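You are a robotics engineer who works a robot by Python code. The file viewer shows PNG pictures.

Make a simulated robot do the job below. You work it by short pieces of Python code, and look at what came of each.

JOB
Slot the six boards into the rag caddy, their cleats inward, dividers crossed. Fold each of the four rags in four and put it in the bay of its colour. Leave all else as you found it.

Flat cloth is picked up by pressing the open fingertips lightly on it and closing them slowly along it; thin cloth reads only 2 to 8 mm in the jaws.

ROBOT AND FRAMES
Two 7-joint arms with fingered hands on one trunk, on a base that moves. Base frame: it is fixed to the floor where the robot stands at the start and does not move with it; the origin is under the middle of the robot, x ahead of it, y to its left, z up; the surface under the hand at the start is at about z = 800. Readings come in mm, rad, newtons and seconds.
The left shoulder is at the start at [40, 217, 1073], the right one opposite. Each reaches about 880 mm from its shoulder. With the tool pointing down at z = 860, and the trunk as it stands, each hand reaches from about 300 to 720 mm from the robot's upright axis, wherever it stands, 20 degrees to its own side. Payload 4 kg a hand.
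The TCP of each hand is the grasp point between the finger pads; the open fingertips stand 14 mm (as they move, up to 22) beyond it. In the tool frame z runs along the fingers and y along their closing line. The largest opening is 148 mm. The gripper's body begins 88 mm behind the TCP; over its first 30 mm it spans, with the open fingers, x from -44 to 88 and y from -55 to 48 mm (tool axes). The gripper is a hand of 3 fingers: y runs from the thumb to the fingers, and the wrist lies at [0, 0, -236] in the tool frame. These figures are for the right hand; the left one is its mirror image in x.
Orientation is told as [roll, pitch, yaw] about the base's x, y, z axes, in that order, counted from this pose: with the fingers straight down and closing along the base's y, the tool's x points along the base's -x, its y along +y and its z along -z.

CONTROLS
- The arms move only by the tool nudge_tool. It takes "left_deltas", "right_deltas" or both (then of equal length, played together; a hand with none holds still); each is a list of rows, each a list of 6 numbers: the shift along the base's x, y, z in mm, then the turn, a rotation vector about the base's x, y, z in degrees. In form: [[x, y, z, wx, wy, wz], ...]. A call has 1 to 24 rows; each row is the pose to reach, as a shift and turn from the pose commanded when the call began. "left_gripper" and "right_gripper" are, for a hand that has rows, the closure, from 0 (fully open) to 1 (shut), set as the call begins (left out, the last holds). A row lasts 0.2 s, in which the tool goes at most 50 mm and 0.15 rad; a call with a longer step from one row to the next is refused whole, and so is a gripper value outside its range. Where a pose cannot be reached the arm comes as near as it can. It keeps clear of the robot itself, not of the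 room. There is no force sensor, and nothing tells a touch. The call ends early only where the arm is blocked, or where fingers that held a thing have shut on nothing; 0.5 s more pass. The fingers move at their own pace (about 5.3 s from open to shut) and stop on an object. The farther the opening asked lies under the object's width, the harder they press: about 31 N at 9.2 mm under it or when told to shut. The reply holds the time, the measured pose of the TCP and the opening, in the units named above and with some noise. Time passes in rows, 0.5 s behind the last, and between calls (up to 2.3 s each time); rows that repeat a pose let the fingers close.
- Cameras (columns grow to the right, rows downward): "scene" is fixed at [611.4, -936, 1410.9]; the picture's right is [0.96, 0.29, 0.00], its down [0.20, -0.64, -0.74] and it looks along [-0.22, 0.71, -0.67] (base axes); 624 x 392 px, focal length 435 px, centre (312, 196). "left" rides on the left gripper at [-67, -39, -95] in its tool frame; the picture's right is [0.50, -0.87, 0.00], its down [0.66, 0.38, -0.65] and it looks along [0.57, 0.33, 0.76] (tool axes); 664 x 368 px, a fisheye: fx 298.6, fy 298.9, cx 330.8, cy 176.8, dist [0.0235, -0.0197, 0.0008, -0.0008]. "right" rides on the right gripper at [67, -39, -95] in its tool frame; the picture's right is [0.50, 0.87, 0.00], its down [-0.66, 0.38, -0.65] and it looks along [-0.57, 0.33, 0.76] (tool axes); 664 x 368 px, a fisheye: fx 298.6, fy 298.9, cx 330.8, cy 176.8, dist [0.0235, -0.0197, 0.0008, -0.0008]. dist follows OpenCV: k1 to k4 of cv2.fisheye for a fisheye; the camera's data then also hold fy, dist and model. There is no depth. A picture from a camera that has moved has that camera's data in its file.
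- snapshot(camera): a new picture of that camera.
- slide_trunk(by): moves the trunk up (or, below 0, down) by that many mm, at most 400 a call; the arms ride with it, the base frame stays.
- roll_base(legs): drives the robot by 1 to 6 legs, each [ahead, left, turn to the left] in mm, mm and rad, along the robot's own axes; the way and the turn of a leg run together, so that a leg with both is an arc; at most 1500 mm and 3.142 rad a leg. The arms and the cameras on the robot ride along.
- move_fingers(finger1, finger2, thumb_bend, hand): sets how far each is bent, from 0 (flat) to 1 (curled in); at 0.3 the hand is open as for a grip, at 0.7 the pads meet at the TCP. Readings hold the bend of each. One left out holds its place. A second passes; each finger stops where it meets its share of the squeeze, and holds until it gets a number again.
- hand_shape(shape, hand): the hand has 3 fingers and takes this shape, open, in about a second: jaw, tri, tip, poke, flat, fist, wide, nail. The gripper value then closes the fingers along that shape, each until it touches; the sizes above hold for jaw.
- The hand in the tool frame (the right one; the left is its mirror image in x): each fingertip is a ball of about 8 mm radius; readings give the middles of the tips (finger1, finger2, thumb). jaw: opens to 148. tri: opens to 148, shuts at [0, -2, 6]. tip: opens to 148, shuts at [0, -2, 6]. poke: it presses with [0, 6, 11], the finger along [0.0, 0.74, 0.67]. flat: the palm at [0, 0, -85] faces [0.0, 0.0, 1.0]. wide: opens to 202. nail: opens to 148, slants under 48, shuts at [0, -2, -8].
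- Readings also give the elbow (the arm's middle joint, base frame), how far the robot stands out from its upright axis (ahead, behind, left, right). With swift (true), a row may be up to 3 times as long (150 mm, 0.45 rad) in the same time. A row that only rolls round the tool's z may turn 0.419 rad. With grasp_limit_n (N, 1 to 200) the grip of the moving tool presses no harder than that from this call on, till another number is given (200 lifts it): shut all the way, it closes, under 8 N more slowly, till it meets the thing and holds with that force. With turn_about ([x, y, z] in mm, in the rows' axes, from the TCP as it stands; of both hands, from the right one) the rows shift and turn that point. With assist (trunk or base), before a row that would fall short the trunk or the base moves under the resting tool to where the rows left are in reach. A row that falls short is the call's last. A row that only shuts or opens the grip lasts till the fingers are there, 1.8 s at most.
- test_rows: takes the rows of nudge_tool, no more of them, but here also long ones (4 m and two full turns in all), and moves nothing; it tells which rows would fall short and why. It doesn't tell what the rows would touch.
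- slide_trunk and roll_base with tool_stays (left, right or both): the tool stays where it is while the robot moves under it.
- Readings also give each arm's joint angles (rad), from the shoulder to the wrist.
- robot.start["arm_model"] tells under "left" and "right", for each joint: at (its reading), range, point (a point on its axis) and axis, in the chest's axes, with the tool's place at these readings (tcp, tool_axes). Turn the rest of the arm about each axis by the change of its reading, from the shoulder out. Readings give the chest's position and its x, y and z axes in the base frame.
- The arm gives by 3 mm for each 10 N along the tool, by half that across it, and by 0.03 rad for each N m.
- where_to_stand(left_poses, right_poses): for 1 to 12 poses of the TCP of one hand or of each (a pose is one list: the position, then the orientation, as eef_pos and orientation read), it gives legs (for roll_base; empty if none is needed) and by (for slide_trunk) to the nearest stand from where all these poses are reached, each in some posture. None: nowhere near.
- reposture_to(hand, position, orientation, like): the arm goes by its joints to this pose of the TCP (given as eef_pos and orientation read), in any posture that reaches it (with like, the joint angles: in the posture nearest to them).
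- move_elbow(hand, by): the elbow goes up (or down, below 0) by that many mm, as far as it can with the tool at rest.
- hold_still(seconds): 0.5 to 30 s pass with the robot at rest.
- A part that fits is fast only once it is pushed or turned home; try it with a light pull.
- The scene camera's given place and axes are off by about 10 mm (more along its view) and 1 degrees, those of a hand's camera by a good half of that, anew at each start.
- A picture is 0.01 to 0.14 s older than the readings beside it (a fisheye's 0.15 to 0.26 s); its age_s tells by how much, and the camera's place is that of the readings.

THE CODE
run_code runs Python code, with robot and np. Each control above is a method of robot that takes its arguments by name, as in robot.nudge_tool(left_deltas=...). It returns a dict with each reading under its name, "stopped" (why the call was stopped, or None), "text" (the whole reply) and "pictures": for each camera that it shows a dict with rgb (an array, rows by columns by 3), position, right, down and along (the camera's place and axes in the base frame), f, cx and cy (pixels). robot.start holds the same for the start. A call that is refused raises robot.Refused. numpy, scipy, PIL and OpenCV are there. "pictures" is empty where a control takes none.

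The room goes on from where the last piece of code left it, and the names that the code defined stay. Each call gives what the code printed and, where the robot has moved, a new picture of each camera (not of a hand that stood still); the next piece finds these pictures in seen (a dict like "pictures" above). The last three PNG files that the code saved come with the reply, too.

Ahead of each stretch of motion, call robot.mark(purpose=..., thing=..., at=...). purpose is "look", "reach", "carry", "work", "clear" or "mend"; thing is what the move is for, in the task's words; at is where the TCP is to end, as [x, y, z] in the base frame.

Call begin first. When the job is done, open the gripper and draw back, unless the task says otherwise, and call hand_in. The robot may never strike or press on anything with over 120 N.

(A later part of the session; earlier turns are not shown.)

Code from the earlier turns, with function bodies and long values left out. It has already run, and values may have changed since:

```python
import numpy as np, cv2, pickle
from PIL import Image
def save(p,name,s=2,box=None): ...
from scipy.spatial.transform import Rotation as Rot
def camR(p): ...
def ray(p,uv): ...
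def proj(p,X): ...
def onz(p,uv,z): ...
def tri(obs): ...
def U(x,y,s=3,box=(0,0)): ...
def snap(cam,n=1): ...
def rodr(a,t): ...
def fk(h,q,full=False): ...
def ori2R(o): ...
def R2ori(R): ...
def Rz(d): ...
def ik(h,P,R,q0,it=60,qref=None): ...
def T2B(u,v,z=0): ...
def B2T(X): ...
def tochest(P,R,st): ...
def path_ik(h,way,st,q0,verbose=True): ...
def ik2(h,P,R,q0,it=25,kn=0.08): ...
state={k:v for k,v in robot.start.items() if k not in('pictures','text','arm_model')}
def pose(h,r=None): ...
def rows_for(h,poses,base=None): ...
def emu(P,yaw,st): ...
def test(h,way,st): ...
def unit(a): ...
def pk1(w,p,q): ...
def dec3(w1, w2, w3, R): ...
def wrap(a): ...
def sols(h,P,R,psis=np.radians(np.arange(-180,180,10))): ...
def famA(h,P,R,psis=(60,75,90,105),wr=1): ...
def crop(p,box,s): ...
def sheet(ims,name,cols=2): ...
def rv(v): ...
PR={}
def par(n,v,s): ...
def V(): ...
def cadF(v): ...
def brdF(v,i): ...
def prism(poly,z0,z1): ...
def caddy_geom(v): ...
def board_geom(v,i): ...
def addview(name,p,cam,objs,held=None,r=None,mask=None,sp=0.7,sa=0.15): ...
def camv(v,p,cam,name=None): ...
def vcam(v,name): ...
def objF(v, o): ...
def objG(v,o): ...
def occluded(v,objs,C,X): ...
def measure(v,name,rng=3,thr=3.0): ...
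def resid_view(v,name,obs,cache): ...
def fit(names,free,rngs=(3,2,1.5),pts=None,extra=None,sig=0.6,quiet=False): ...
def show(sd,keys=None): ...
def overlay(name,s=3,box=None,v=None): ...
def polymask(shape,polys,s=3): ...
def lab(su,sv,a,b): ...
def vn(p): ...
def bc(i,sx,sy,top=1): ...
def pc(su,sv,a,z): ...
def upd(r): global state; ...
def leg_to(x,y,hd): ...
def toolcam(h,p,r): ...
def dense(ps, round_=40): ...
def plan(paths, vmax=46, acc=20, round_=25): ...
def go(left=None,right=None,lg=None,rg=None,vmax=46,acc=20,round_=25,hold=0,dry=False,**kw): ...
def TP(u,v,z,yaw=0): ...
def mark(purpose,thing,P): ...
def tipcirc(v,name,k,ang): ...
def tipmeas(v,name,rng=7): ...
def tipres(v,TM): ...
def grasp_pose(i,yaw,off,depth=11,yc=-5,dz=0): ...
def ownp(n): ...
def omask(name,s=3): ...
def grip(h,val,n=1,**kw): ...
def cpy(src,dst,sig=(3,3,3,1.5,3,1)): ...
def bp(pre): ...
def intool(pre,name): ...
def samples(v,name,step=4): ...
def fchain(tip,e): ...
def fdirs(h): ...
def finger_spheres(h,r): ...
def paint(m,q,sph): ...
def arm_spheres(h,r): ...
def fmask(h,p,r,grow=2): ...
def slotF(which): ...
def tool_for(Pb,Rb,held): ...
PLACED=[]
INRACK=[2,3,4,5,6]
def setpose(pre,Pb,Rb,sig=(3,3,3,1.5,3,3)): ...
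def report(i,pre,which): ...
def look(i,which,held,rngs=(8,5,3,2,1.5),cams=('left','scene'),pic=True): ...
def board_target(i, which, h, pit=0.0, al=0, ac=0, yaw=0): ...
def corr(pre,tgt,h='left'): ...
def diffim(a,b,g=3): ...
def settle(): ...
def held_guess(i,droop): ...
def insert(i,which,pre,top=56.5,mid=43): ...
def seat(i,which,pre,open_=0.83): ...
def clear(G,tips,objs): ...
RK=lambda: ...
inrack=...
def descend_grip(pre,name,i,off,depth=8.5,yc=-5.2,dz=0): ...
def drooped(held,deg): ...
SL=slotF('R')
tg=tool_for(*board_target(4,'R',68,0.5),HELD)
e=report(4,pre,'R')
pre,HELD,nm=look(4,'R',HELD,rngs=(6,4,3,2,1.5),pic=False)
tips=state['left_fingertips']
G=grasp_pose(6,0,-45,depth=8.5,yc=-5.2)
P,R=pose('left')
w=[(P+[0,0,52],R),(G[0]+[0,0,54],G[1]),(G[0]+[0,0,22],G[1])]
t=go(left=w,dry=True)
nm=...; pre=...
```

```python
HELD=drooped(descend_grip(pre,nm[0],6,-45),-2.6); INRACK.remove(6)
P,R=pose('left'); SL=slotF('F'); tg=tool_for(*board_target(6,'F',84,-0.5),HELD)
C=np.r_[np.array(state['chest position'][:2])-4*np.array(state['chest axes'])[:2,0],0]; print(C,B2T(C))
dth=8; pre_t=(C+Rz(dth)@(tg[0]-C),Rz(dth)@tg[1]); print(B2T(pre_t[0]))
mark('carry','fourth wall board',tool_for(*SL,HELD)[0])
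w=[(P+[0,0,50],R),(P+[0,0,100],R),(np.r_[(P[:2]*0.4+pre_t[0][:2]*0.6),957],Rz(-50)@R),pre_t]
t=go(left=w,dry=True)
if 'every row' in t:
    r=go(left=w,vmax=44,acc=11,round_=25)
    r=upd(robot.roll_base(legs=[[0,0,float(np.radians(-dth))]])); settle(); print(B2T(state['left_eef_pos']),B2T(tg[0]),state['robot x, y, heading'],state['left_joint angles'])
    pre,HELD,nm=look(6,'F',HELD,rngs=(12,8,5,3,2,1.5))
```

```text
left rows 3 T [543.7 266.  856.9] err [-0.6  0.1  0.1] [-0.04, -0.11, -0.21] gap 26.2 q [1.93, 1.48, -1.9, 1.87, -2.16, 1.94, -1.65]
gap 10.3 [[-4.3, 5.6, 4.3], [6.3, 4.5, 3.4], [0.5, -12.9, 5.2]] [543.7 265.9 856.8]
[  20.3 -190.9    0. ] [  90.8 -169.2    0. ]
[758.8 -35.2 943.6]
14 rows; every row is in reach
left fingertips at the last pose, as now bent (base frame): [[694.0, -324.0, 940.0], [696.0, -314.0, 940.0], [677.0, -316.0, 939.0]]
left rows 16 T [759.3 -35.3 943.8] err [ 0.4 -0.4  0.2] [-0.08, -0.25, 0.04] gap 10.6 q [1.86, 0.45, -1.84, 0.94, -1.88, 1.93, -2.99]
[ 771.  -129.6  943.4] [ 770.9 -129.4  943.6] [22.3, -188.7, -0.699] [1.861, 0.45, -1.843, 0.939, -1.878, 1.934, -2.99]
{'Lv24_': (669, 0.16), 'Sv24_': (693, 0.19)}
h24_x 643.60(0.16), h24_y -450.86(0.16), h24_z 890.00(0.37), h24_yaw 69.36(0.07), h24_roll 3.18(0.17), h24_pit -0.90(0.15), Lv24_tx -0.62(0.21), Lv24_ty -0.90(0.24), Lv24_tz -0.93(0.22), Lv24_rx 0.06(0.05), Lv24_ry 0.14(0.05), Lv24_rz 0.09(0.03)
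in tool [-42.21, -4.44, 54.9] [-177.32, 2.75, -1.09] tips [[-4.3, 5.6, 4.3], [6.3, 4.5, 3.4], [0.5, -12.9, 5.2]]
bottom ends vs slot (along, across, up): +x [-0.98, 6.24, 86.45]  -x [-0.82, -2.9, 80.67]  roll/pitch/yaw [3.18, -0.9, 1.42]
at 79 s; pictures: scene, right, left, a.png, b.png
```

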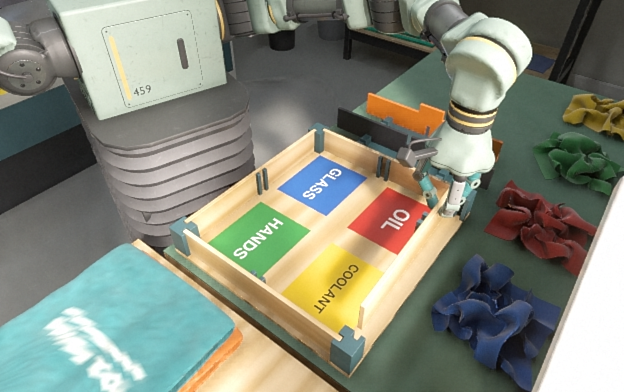

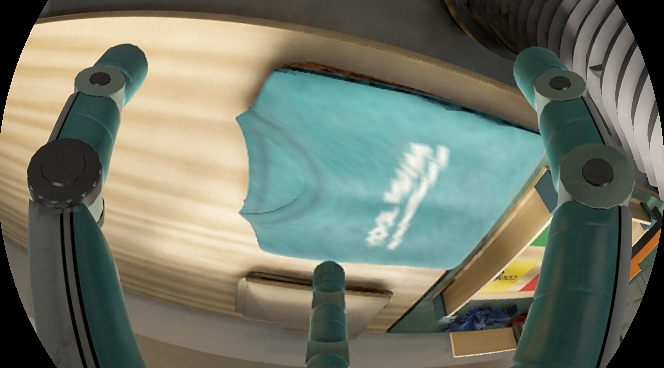

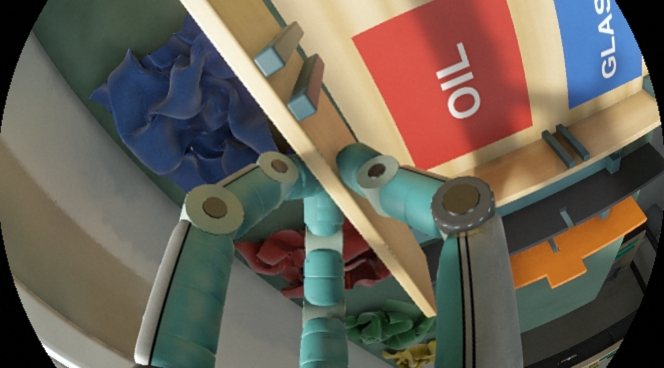

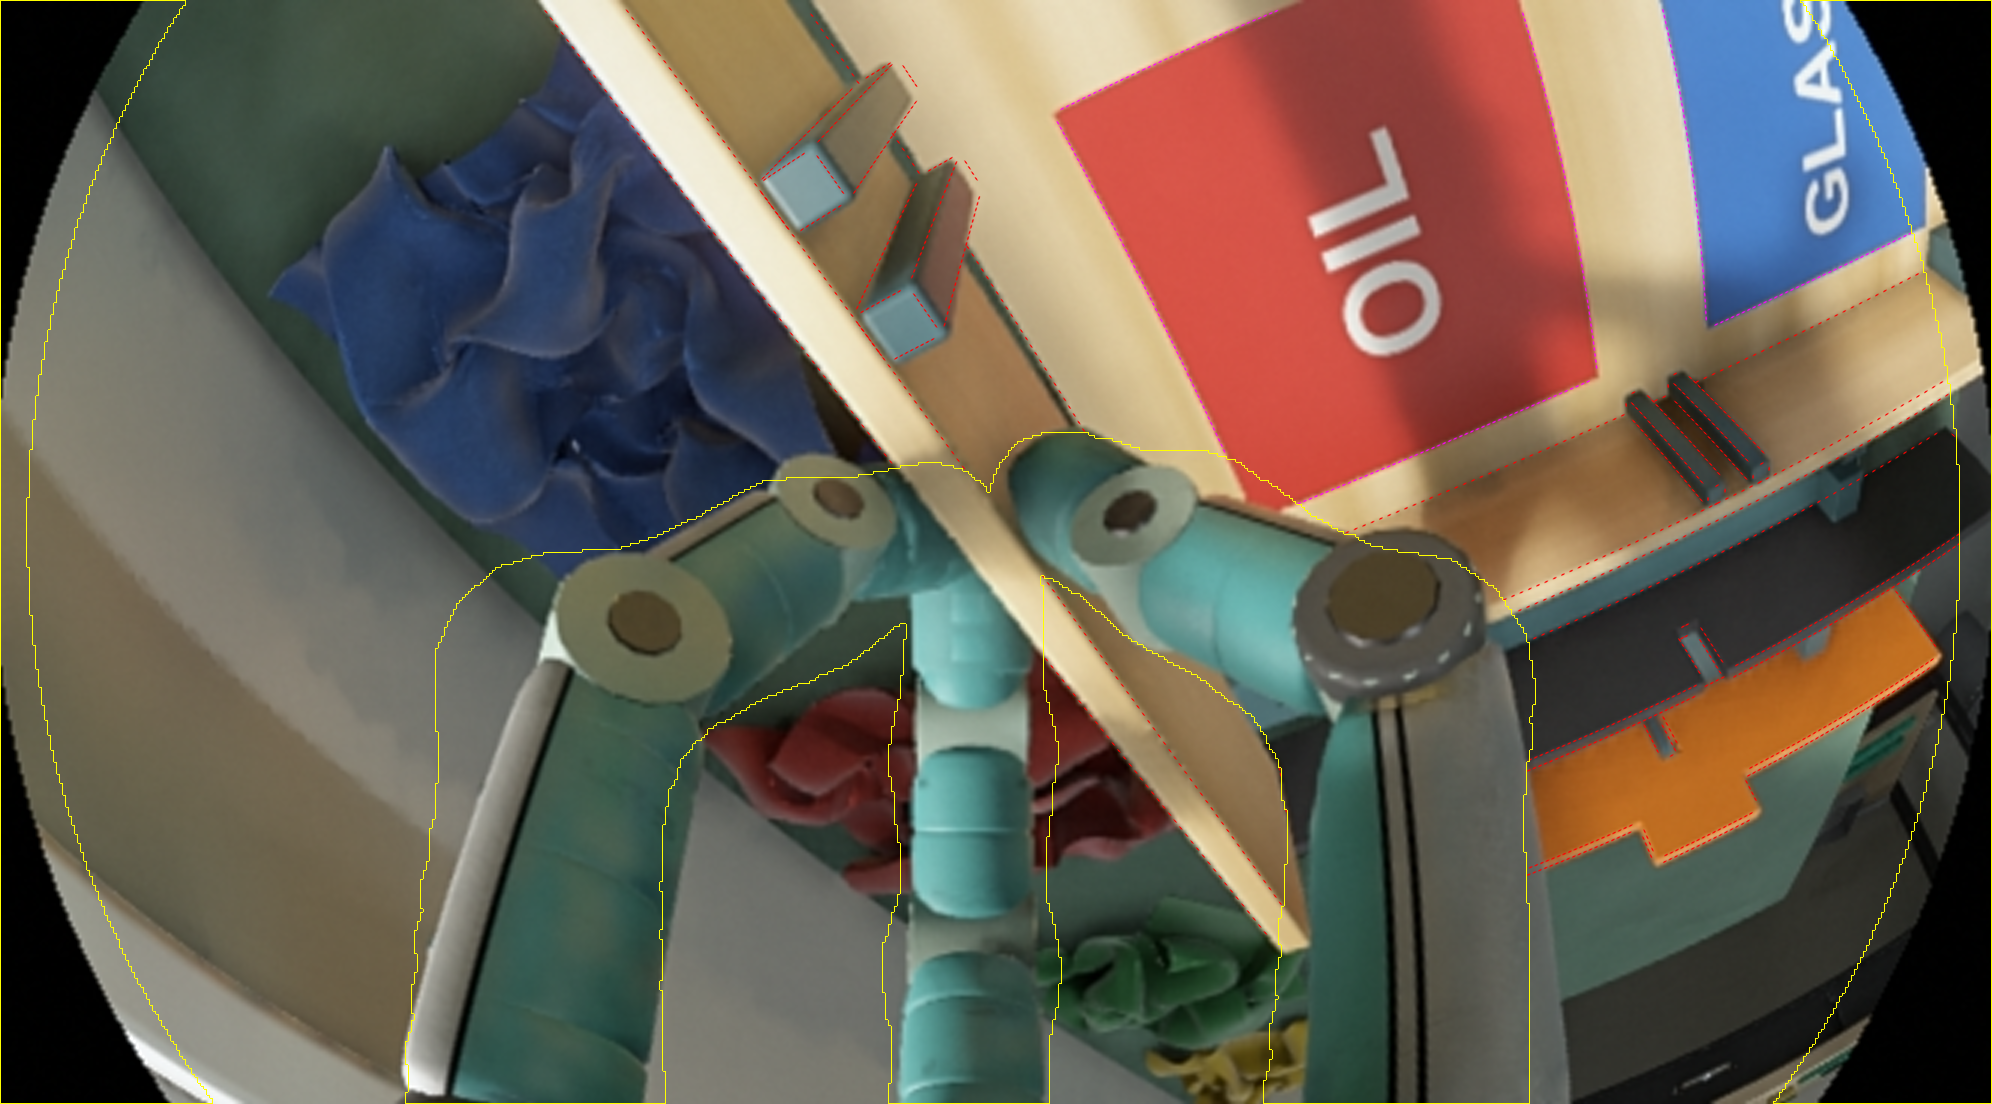

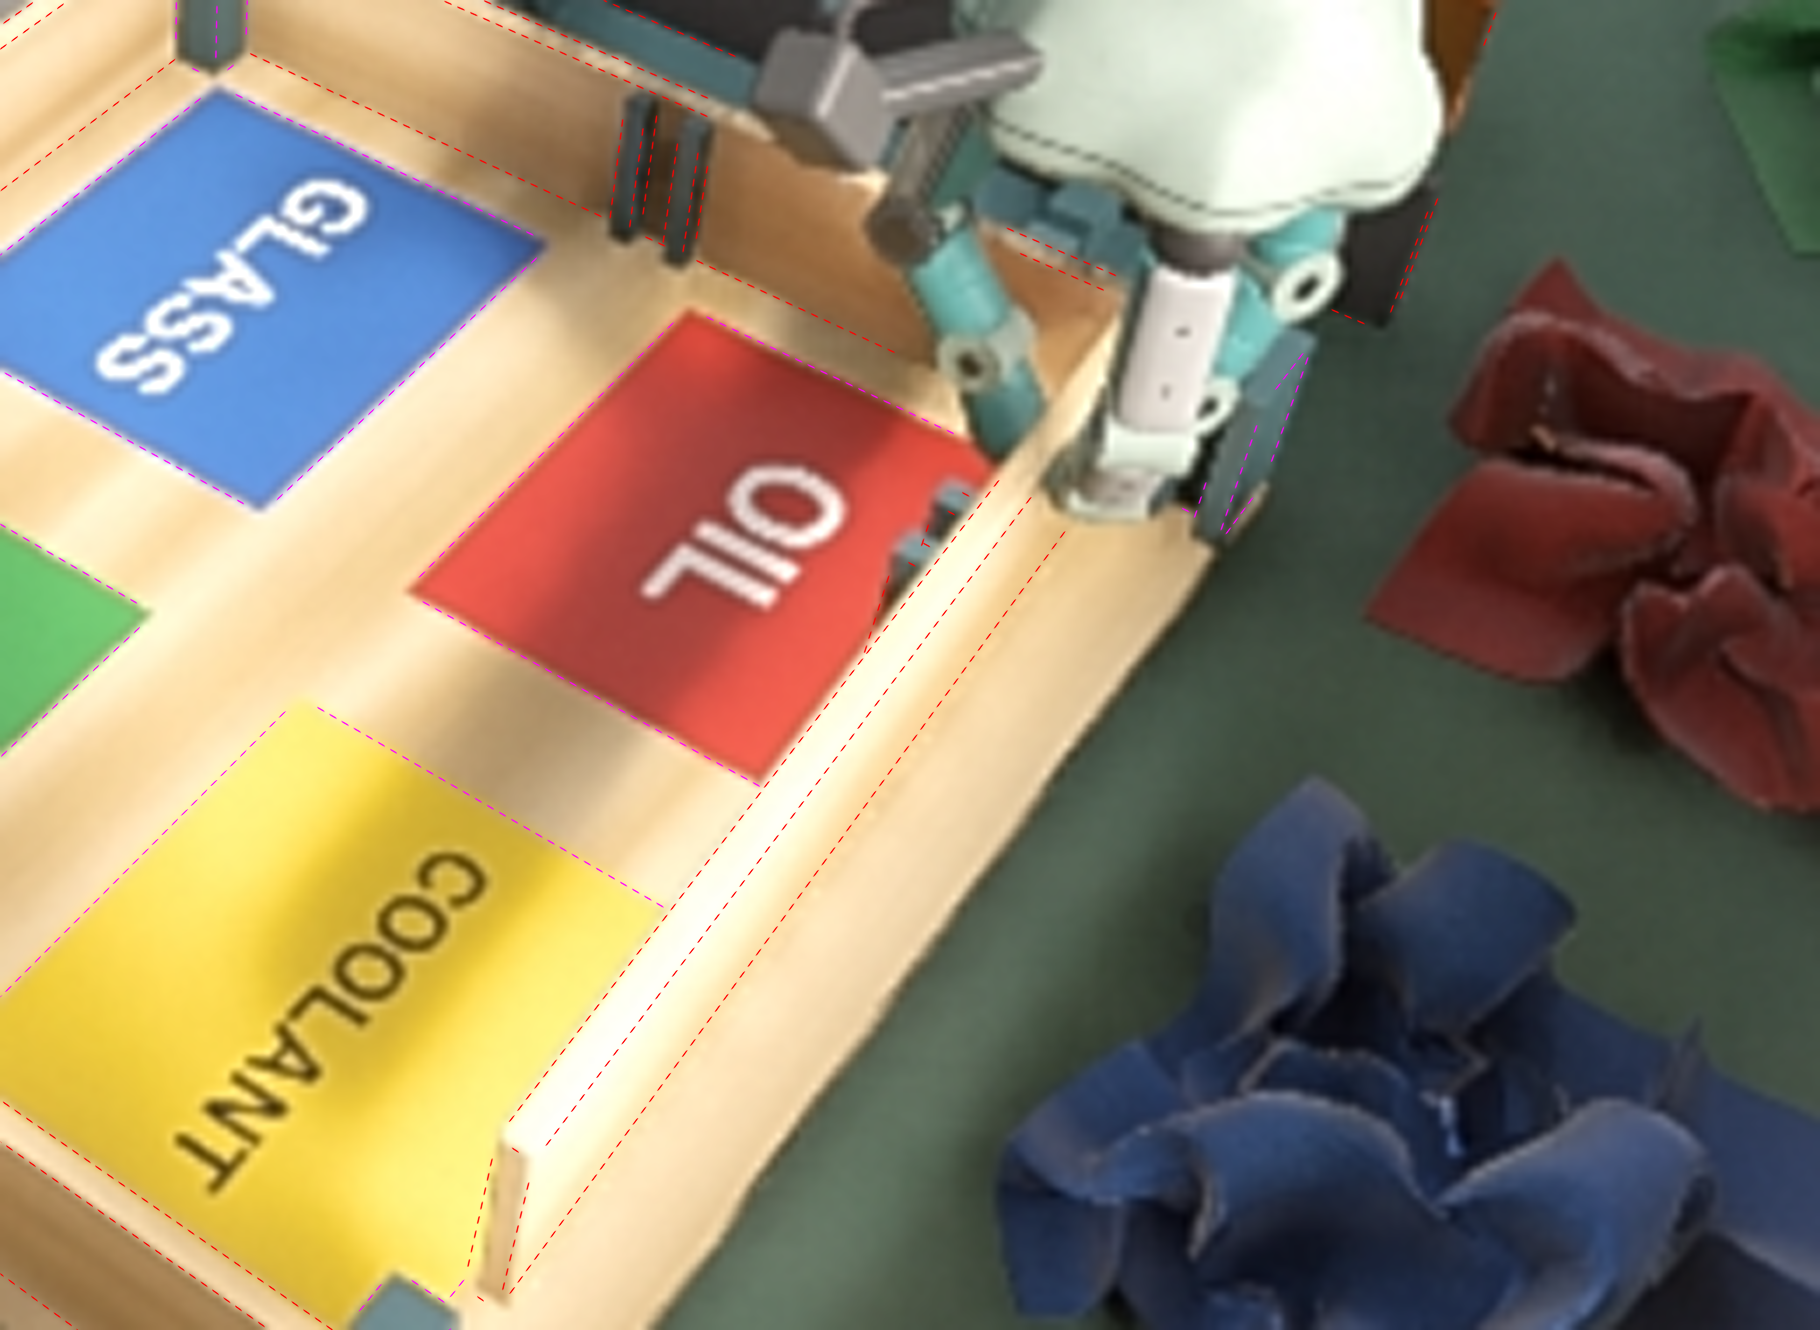

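```python
def refit(i,which,pre,nm,rngs=(2,1.5,1.2),droll=0,pic=True):
    if droll:
        Pb,Rb=objF(V(),(0,pre)); c=Pb+Rb@[0,0,54]; Rb2=Rb@rv([droll,0,0]); setpose(pre,c-Rb2@[0,0,54],Rb2)
    sd=fit(nm,bp(pre)+ownp(nm[0]),rngs=rngs); show(sd); report(i,pre,which); hp,hR,_=intool(pre,nm[0]); print(hp,Rot.from_matrix(hR).as_euler('xyz',degrees=True))
    if pic:
        Image.fromarray(overlay(nm[0],6,(170,0,470,330))).save('a.png')
    return hp,hR
HELD=refit(6,'F',pre,nm,droll=-2.3)
Image.fromarray(overlay(nm[1],10,(330,210,450,370))).save('b.png')
go(left=[corr(pre,board_target(6,'F',58,-0.5)),corr(pre,board_target(6,'F',0,0))],dry=True)
```

```text
{'Lv24_': (654, 0.17), 'Sv24_': (675, 0.18)}
h24_x 645.38(0.13), h24_y -451.05(0.16), h24_z 890.77(0.37), h24_yaw 69.52(0.06), h24_roll 0.77(0.13), h24_pit -1.35(0.15), Lv24_tx -0.49(0.21), Lv24_ty -0.98(0.24), Lv24_tz -1.03(0.23), Lv24_rx 0.05(0.05), Lv24_ry 0.11(0.05), Lv24_rz 0.09(0.03)
bottom ends vs slot (along, across, up): +x [-0.53, 5.03, 88.68]  -x [-0.29, -5.13, 79.99]  roll/pitch/yaw [0.77, -1.35, 1.57]
[-41.7  -2.6  54.2] [-179.7    3.2   -1.3]
4 rows; every row is in reach
left fingertips at the last pose, as now bent (base frame): [[669.0, -415.0, 855.0], [673.0, -406.0, 855.0], [654.0, -404.0, 853.0]]
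at 79 s; pictures: scene, a.png, b.png
```

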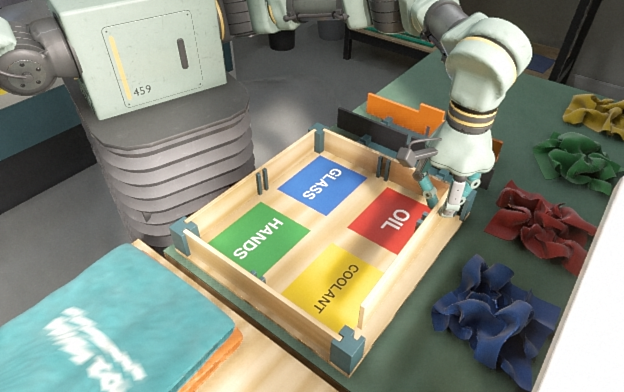

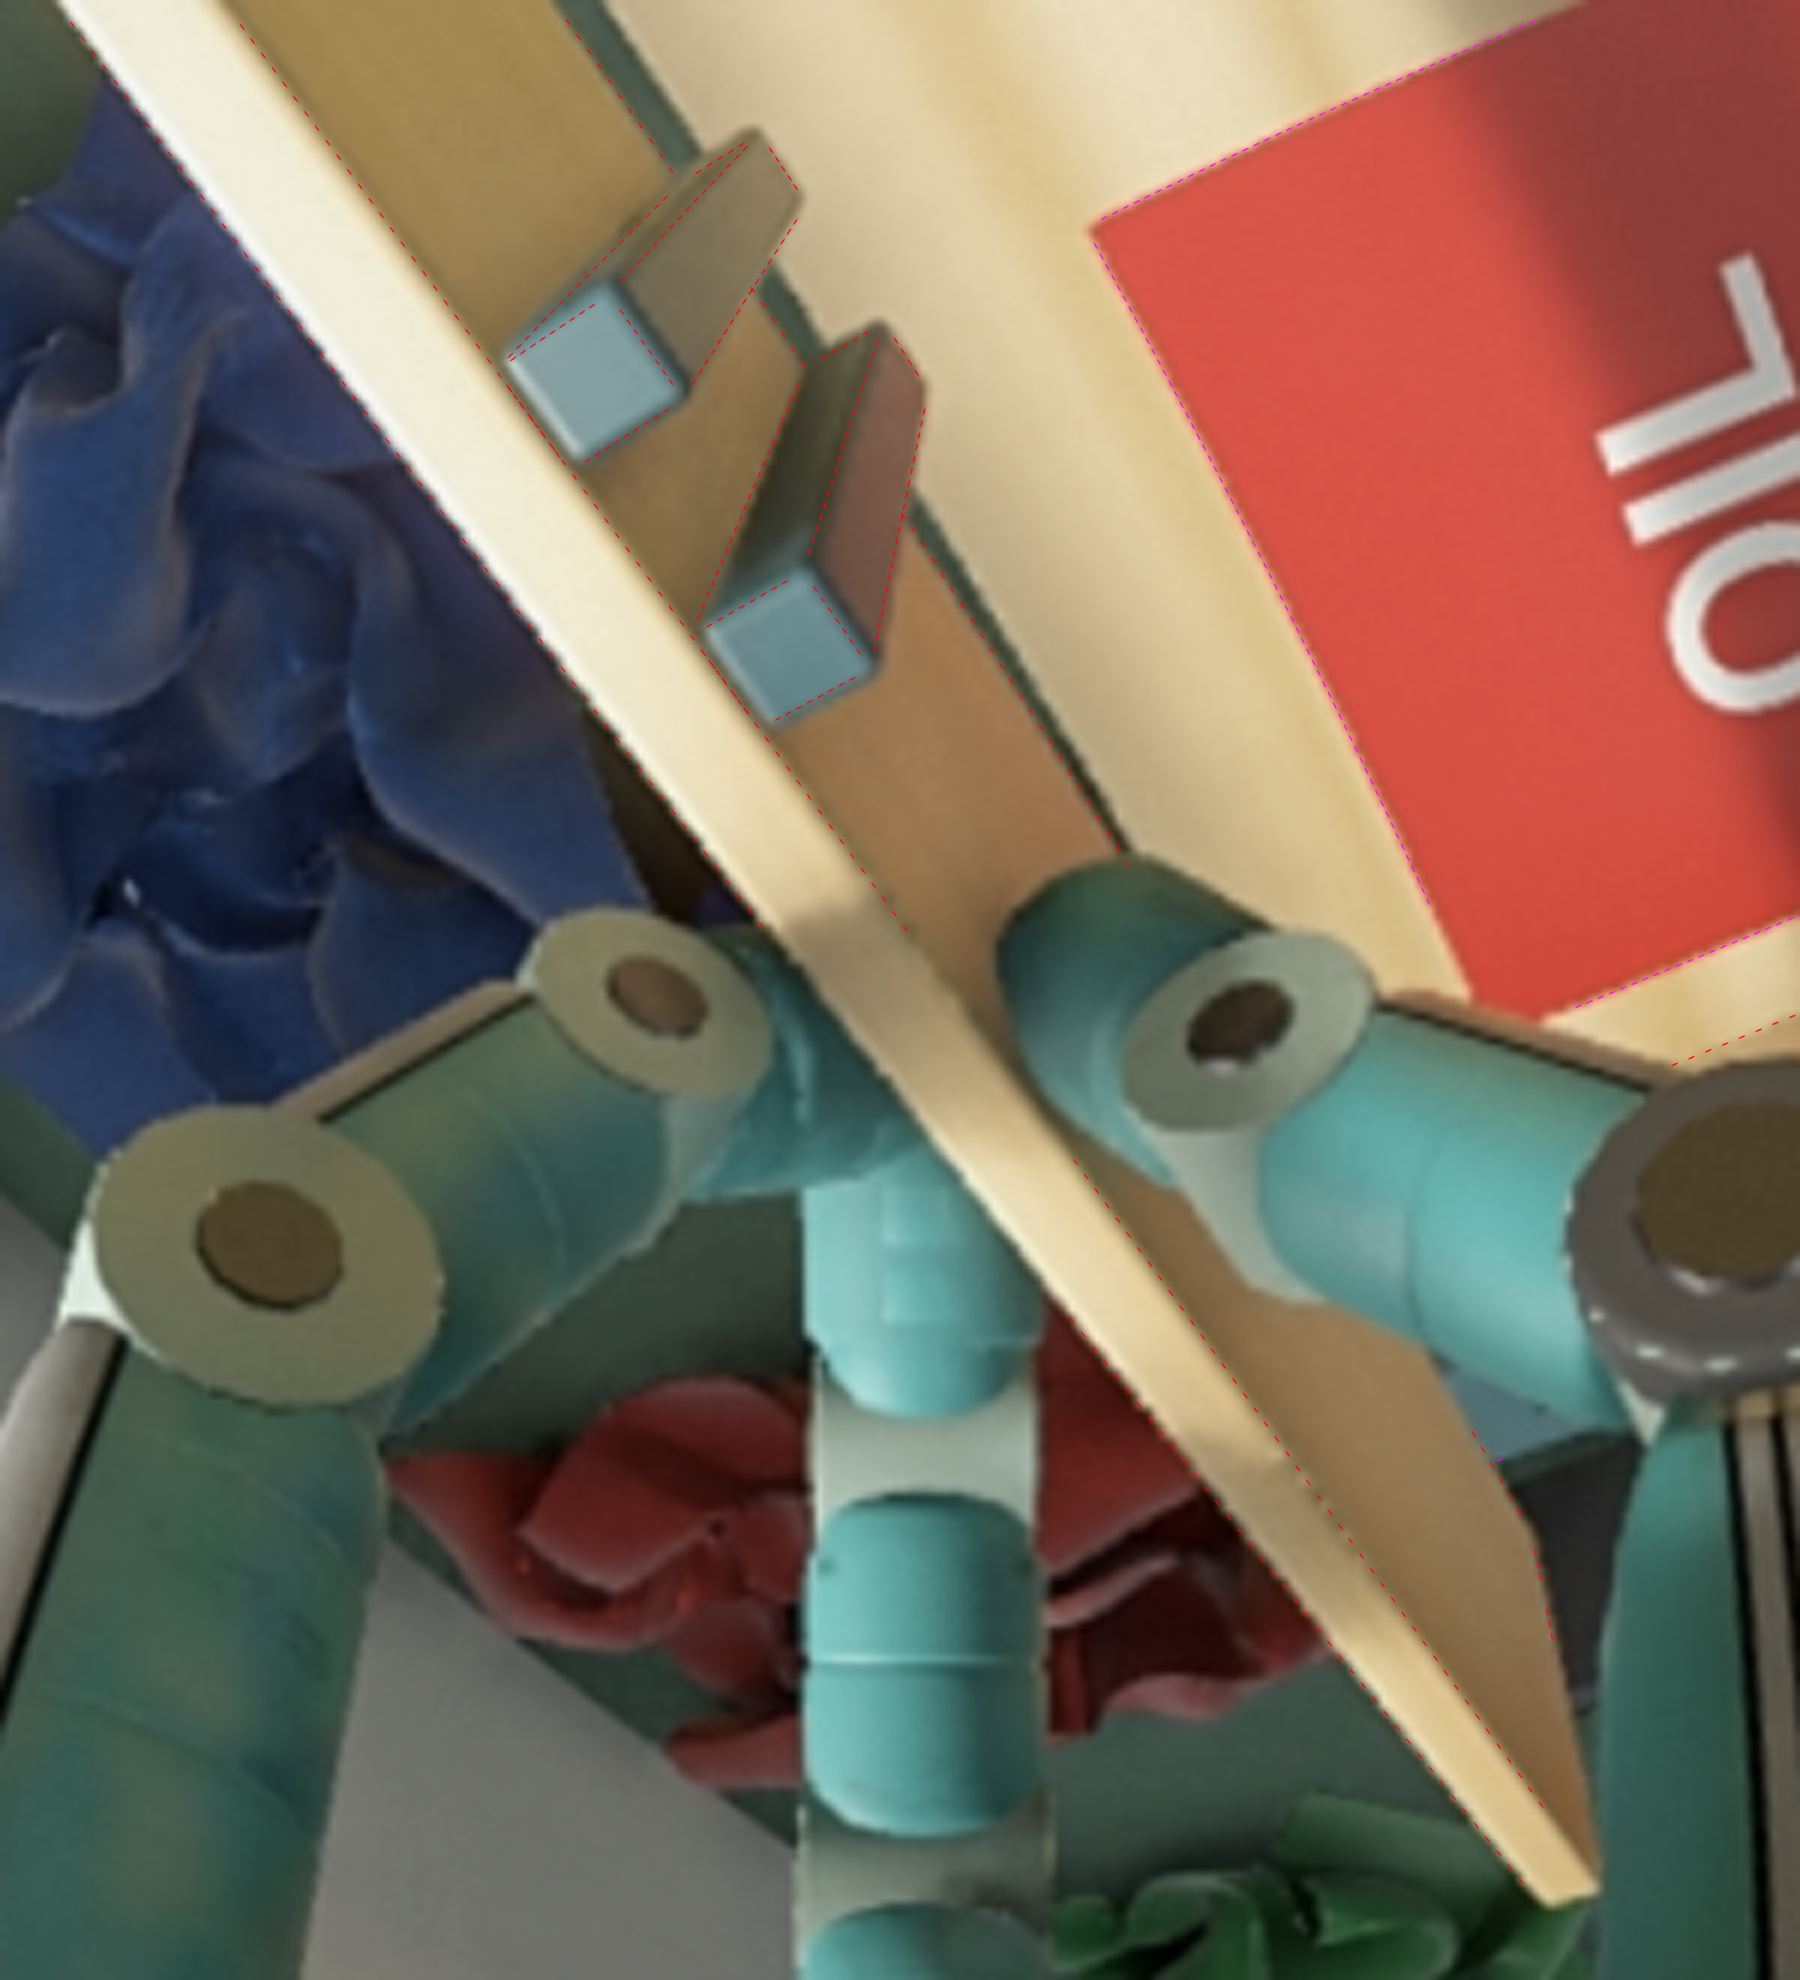

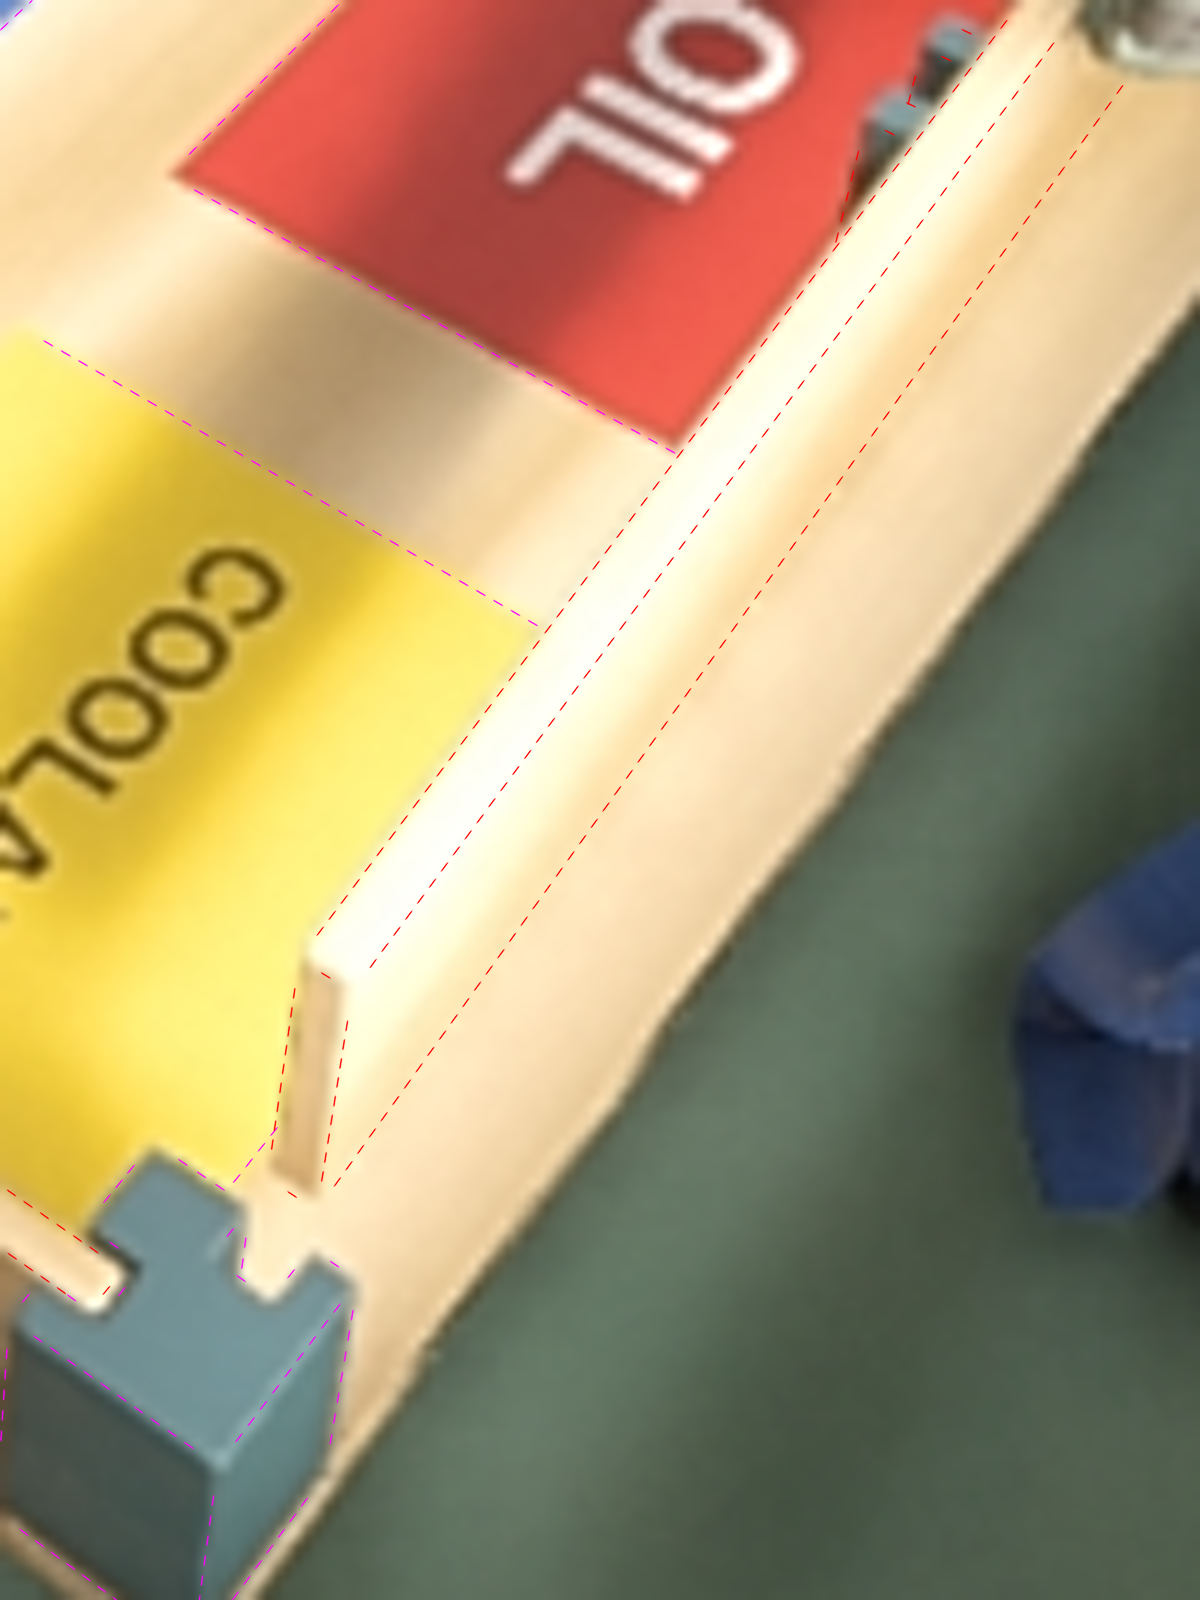

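```python
r=go(left=[corr(pre,board_target(6,'F',58,-0.5))],acc=6); settle()
pre,HELD,nm=look(6,'F',HELD,rngs=(3,2,2,1.5),pic=False)
Image.fromarray(overlay(nm[0],6,(170,0,470,330))).save('a.png'); Image.fromarray(overlay(nm[1],14,(330,290,400,360))).save('b.png')
```

```text
left rows 4 T [ 771.5 -128.3  917.7] err [ 0.   0.2 -0.4] [-0.16, -0.14, -0.03] gap 10.6 q [1.82, 0.49, -1.82, 1.01, -1.88, 1.85, -2.94]
{'Lv25_': (669, 0.21), 'Sv25_': (712, 0.19)}
h25_x 646.23(0.13), h25_y -449.63(0.13), h25_z 864.73(0.35), h25_yaw 67.73(0.06), h25_roll 0.23(0.14), h25_pit -0.01(0.15), Lv25_tx -0.17(0.20), Lv25_ty -1.00(0.21), Lv25_tz -0.08(0.21), Lv25_rx 0.04(0.05), Lv25_ry 0.06(0.05), Lv25_rz 0.08(0.03)
in tool [-41.49, -2.68, 54.81] [-179.36, 2.81, -1.01] tips [[-4.3, 5.6, 4.3], [6.3, 4.5, 3.4], [0.5, -12.9, 5.2]]
bottom ends vs slot (along, across, up): +x [1.23, -1.0, 58.33]  -x [1.23, 0.39, 58.26]  roll/pitch/yaw [0.23, -0.01, -0.21]
at 81 s; pictures: scene, left, a.png, b.png
```

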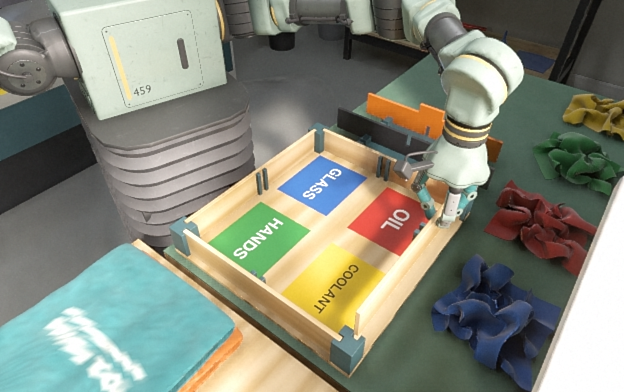

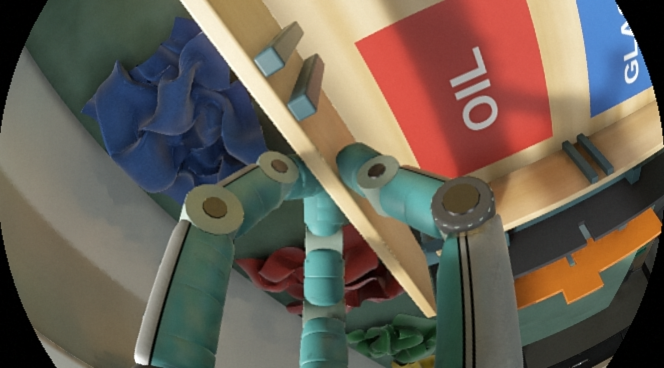

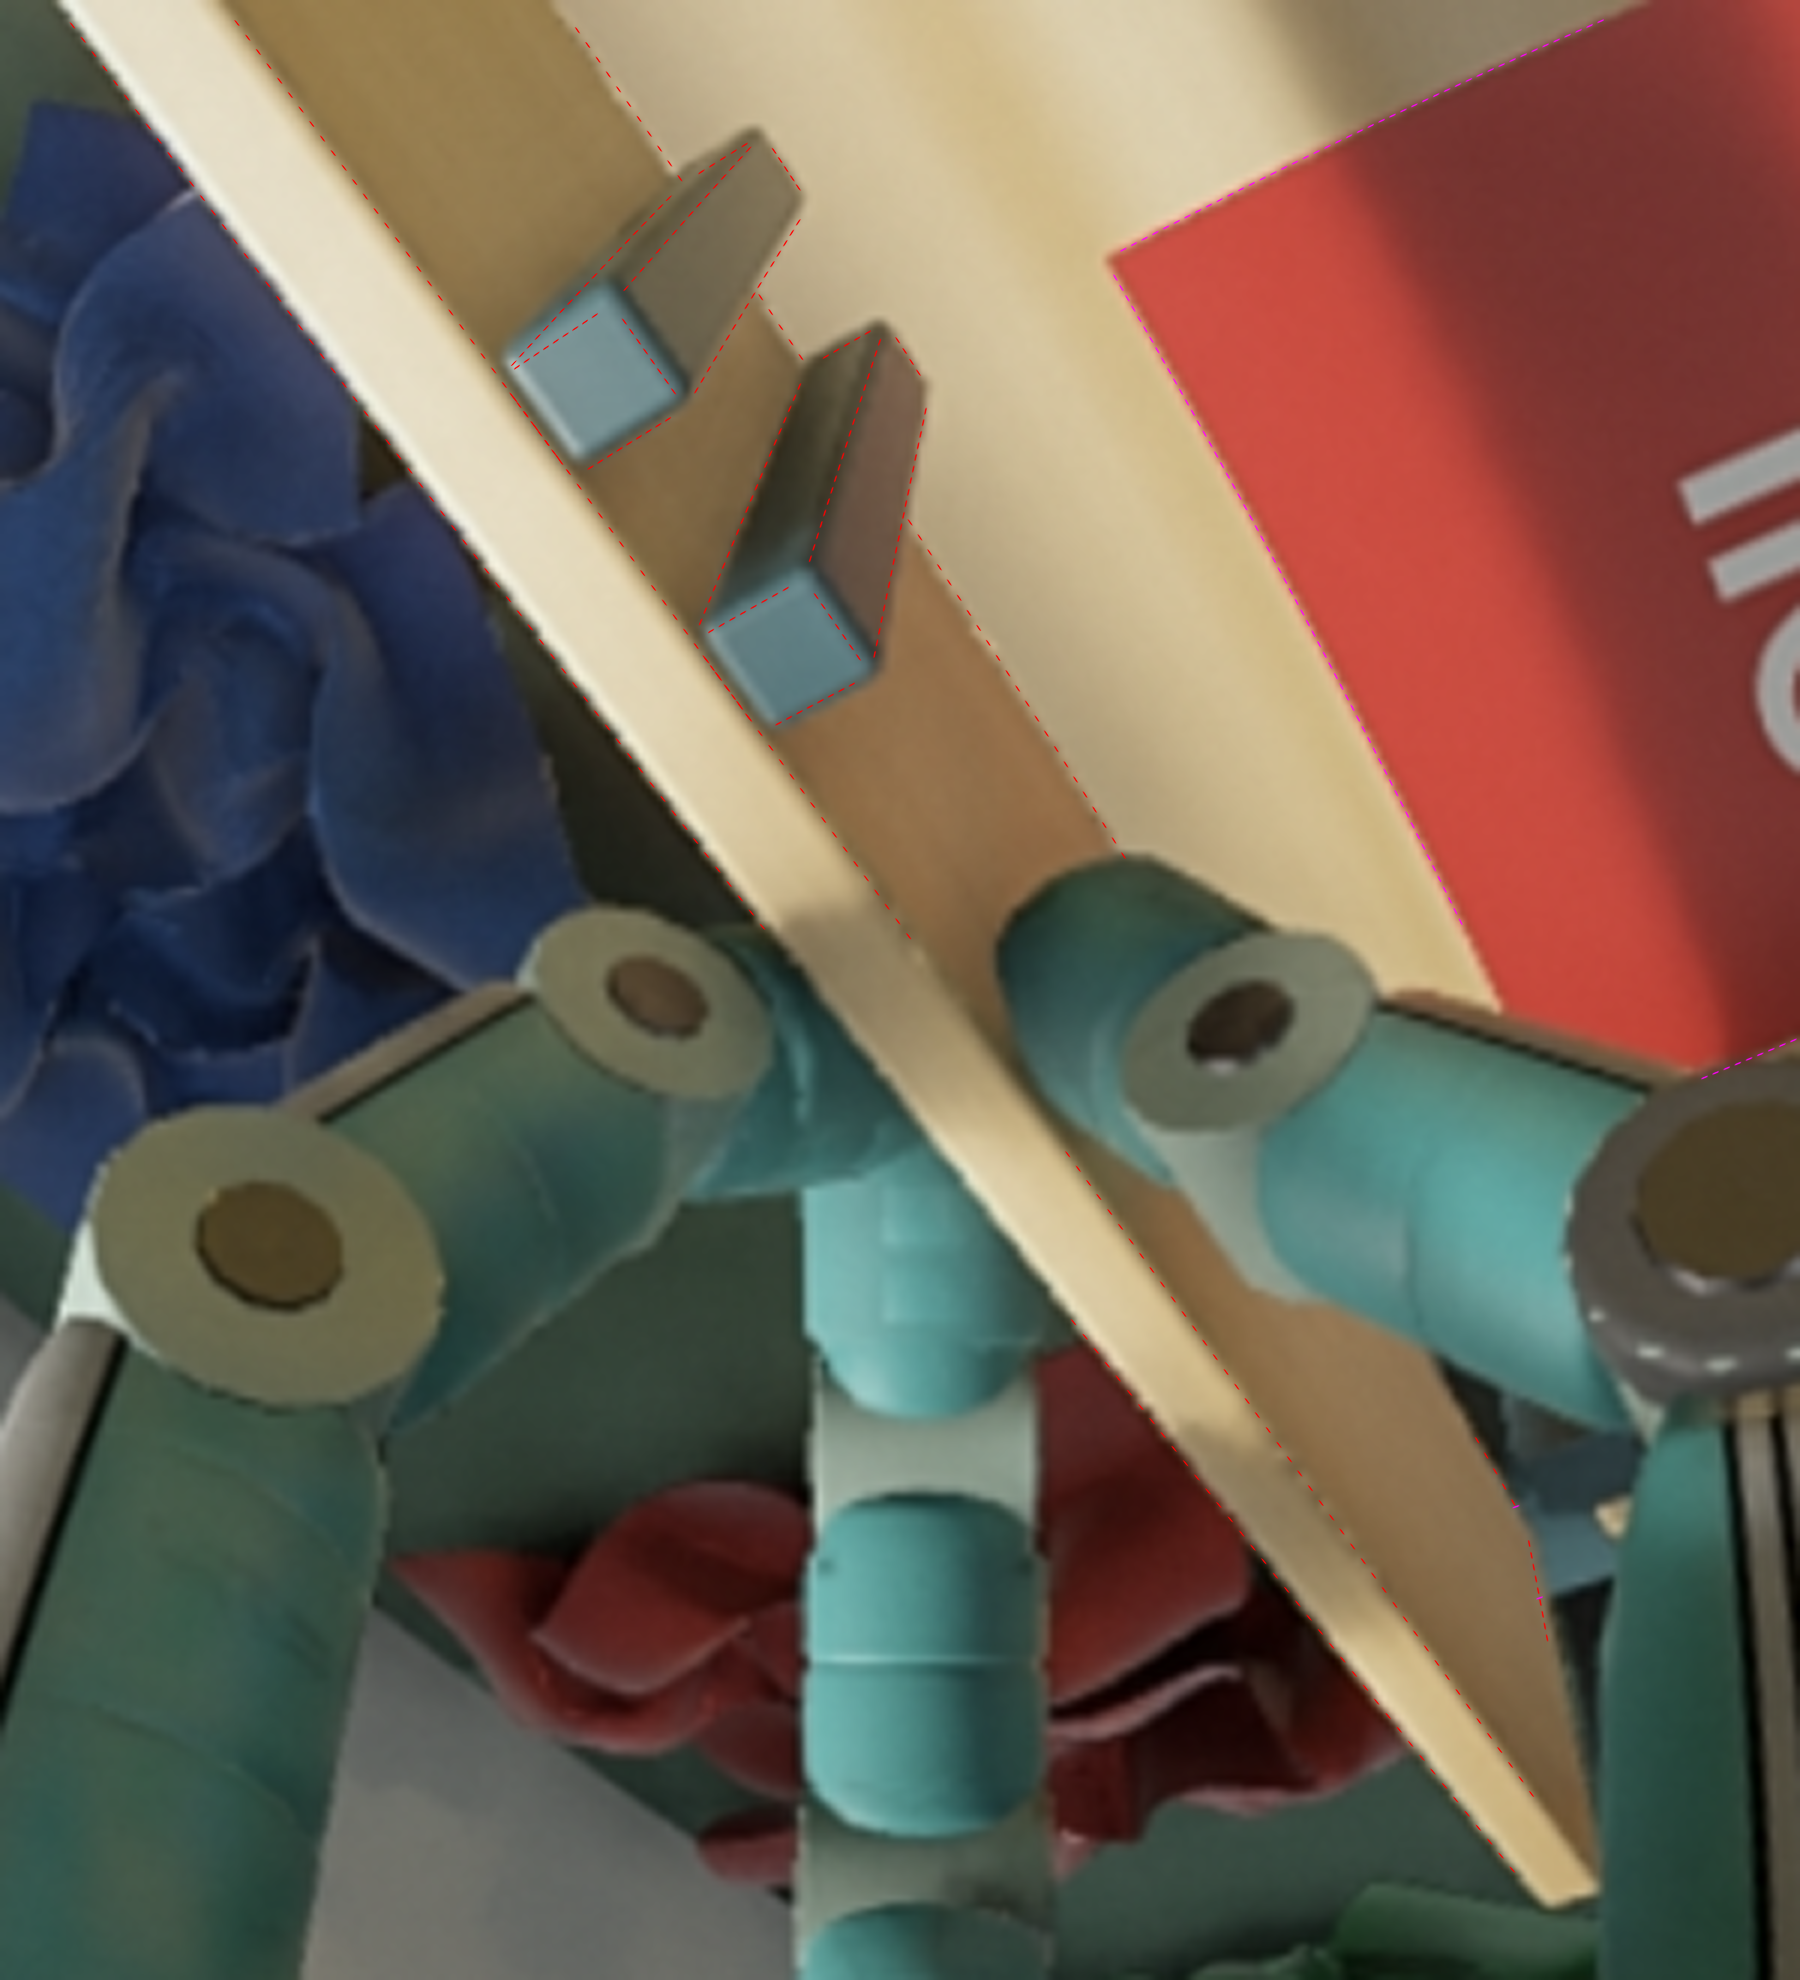

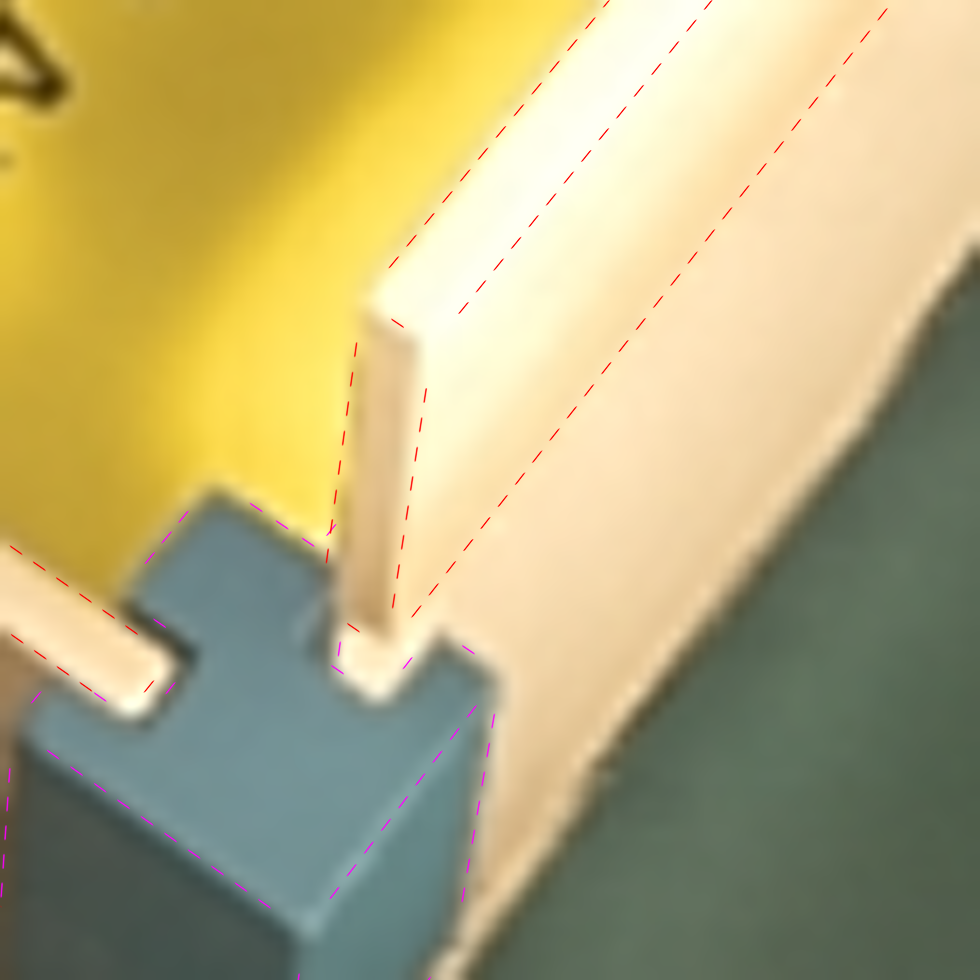

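```python
hp,hR,_=intool('h24_','Lv24_'); _,_,(Pt,Rt)=intool(pre,nm[0]); setpose(pre,Pt+Rt@hp,Rt@hR); report(6,pre,'F')
HELD=refit(6,'F',pre,nm,rngs=(1.2,1.2,1.0),pic=False)
mark('work','fourth wall board into its slots',corr(pre,board_target(6,'F',0,0))[0])
def insert(i,which,pre,top=56.5,mid=44,pit=0.5):
    r=go(left=[corr(pre,board_target(i,which,top,pit)),corr(pre,board_target(i,which,mid,pit*0.6))],vmax=5,acc=2,round_=1); settle()
insert(6,'F',pre,pit=-0.4); pre,HELD,nm=look(6,'F',HELD,rngs=(4,3,2,1.5,1.2),pic=False)
```

```text
bottom ends vs slot (along, across, up): +x [1.03, -0.18, 60.23]  -x [1.04, -0.49, 57.7]  roll/pitch/yaw [-0.12, -0.39, 0.05]
{'Lv25_': (619, 0.16), 'Sv25_': (689, 0.18)}
h25_x 645.97(0.13), h25_y -449.86(0.15), h25_z 866.28(0.40), h25_yaw 67.94(0.06), h25_roll -0.04(0.14), h25_pit -0.29(0.15), Lv25_tx -0.28(0.22), Lv25_ty -0.95(0.22), Lv25_tz 0.02(0.23), Lv25_rx 0.05(0.05), Lv25_ry 0.09(0.06), Lv25_rz 0.08(0.03)
bottom ends vs slot (along, across, up): +x [0.92, -0.18, 60.77]  -x [0.92, -0.12, 58.92]  roll/pitch/yaw [-0.04, -0.29, -0.01]
[-41.9  -2.9  53.2] [-179.7    3.1   -1.2]
left rows 5 T [ 771.2 -129.1  902.9] err [-0.4 -0.1 -0.1] [0.03, -0.05, -0.12] gap 10.6 q [1.79, 0.49, -1.81, 1.02, -1.88, 1.82, -2.92]
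{'Lv26_': (638, 0.16), 'Sv26_': (629, 0.18)}
h26_x 647.71(0.19), h26_y -449.52(0.18), h26_z 846.13(0.47), h26_yaw 68.24(0.10), h26_roll 0.63(0.14), h26_pit -0.87(0.21), Lv26_tx -0.25(0.21), Lv26_ty -0.44(0.21), Lv26_tz -0.00(0.23), Lv26_rx 0.09(0.05), Lv26_ry 0.09(0.06), Lv26_rz 0.05(0.03)
in tool [-39.91, -1.33, 58.5] [-178.94, 3.72, -1.46] tips [[-4.3, 5.6, 4.3], [6.3, 4.5, 3.4], [0.5, -12.9, 5.2]]
bottom ends vs slot (along, across, up): +x [1.86, -0.7, 42.49]  -x [1.9, -2.57, 36.89]  roll/pitch/yaw [0.63, -0.87, 0.29]
at 83 s; pictures: scene, left
```

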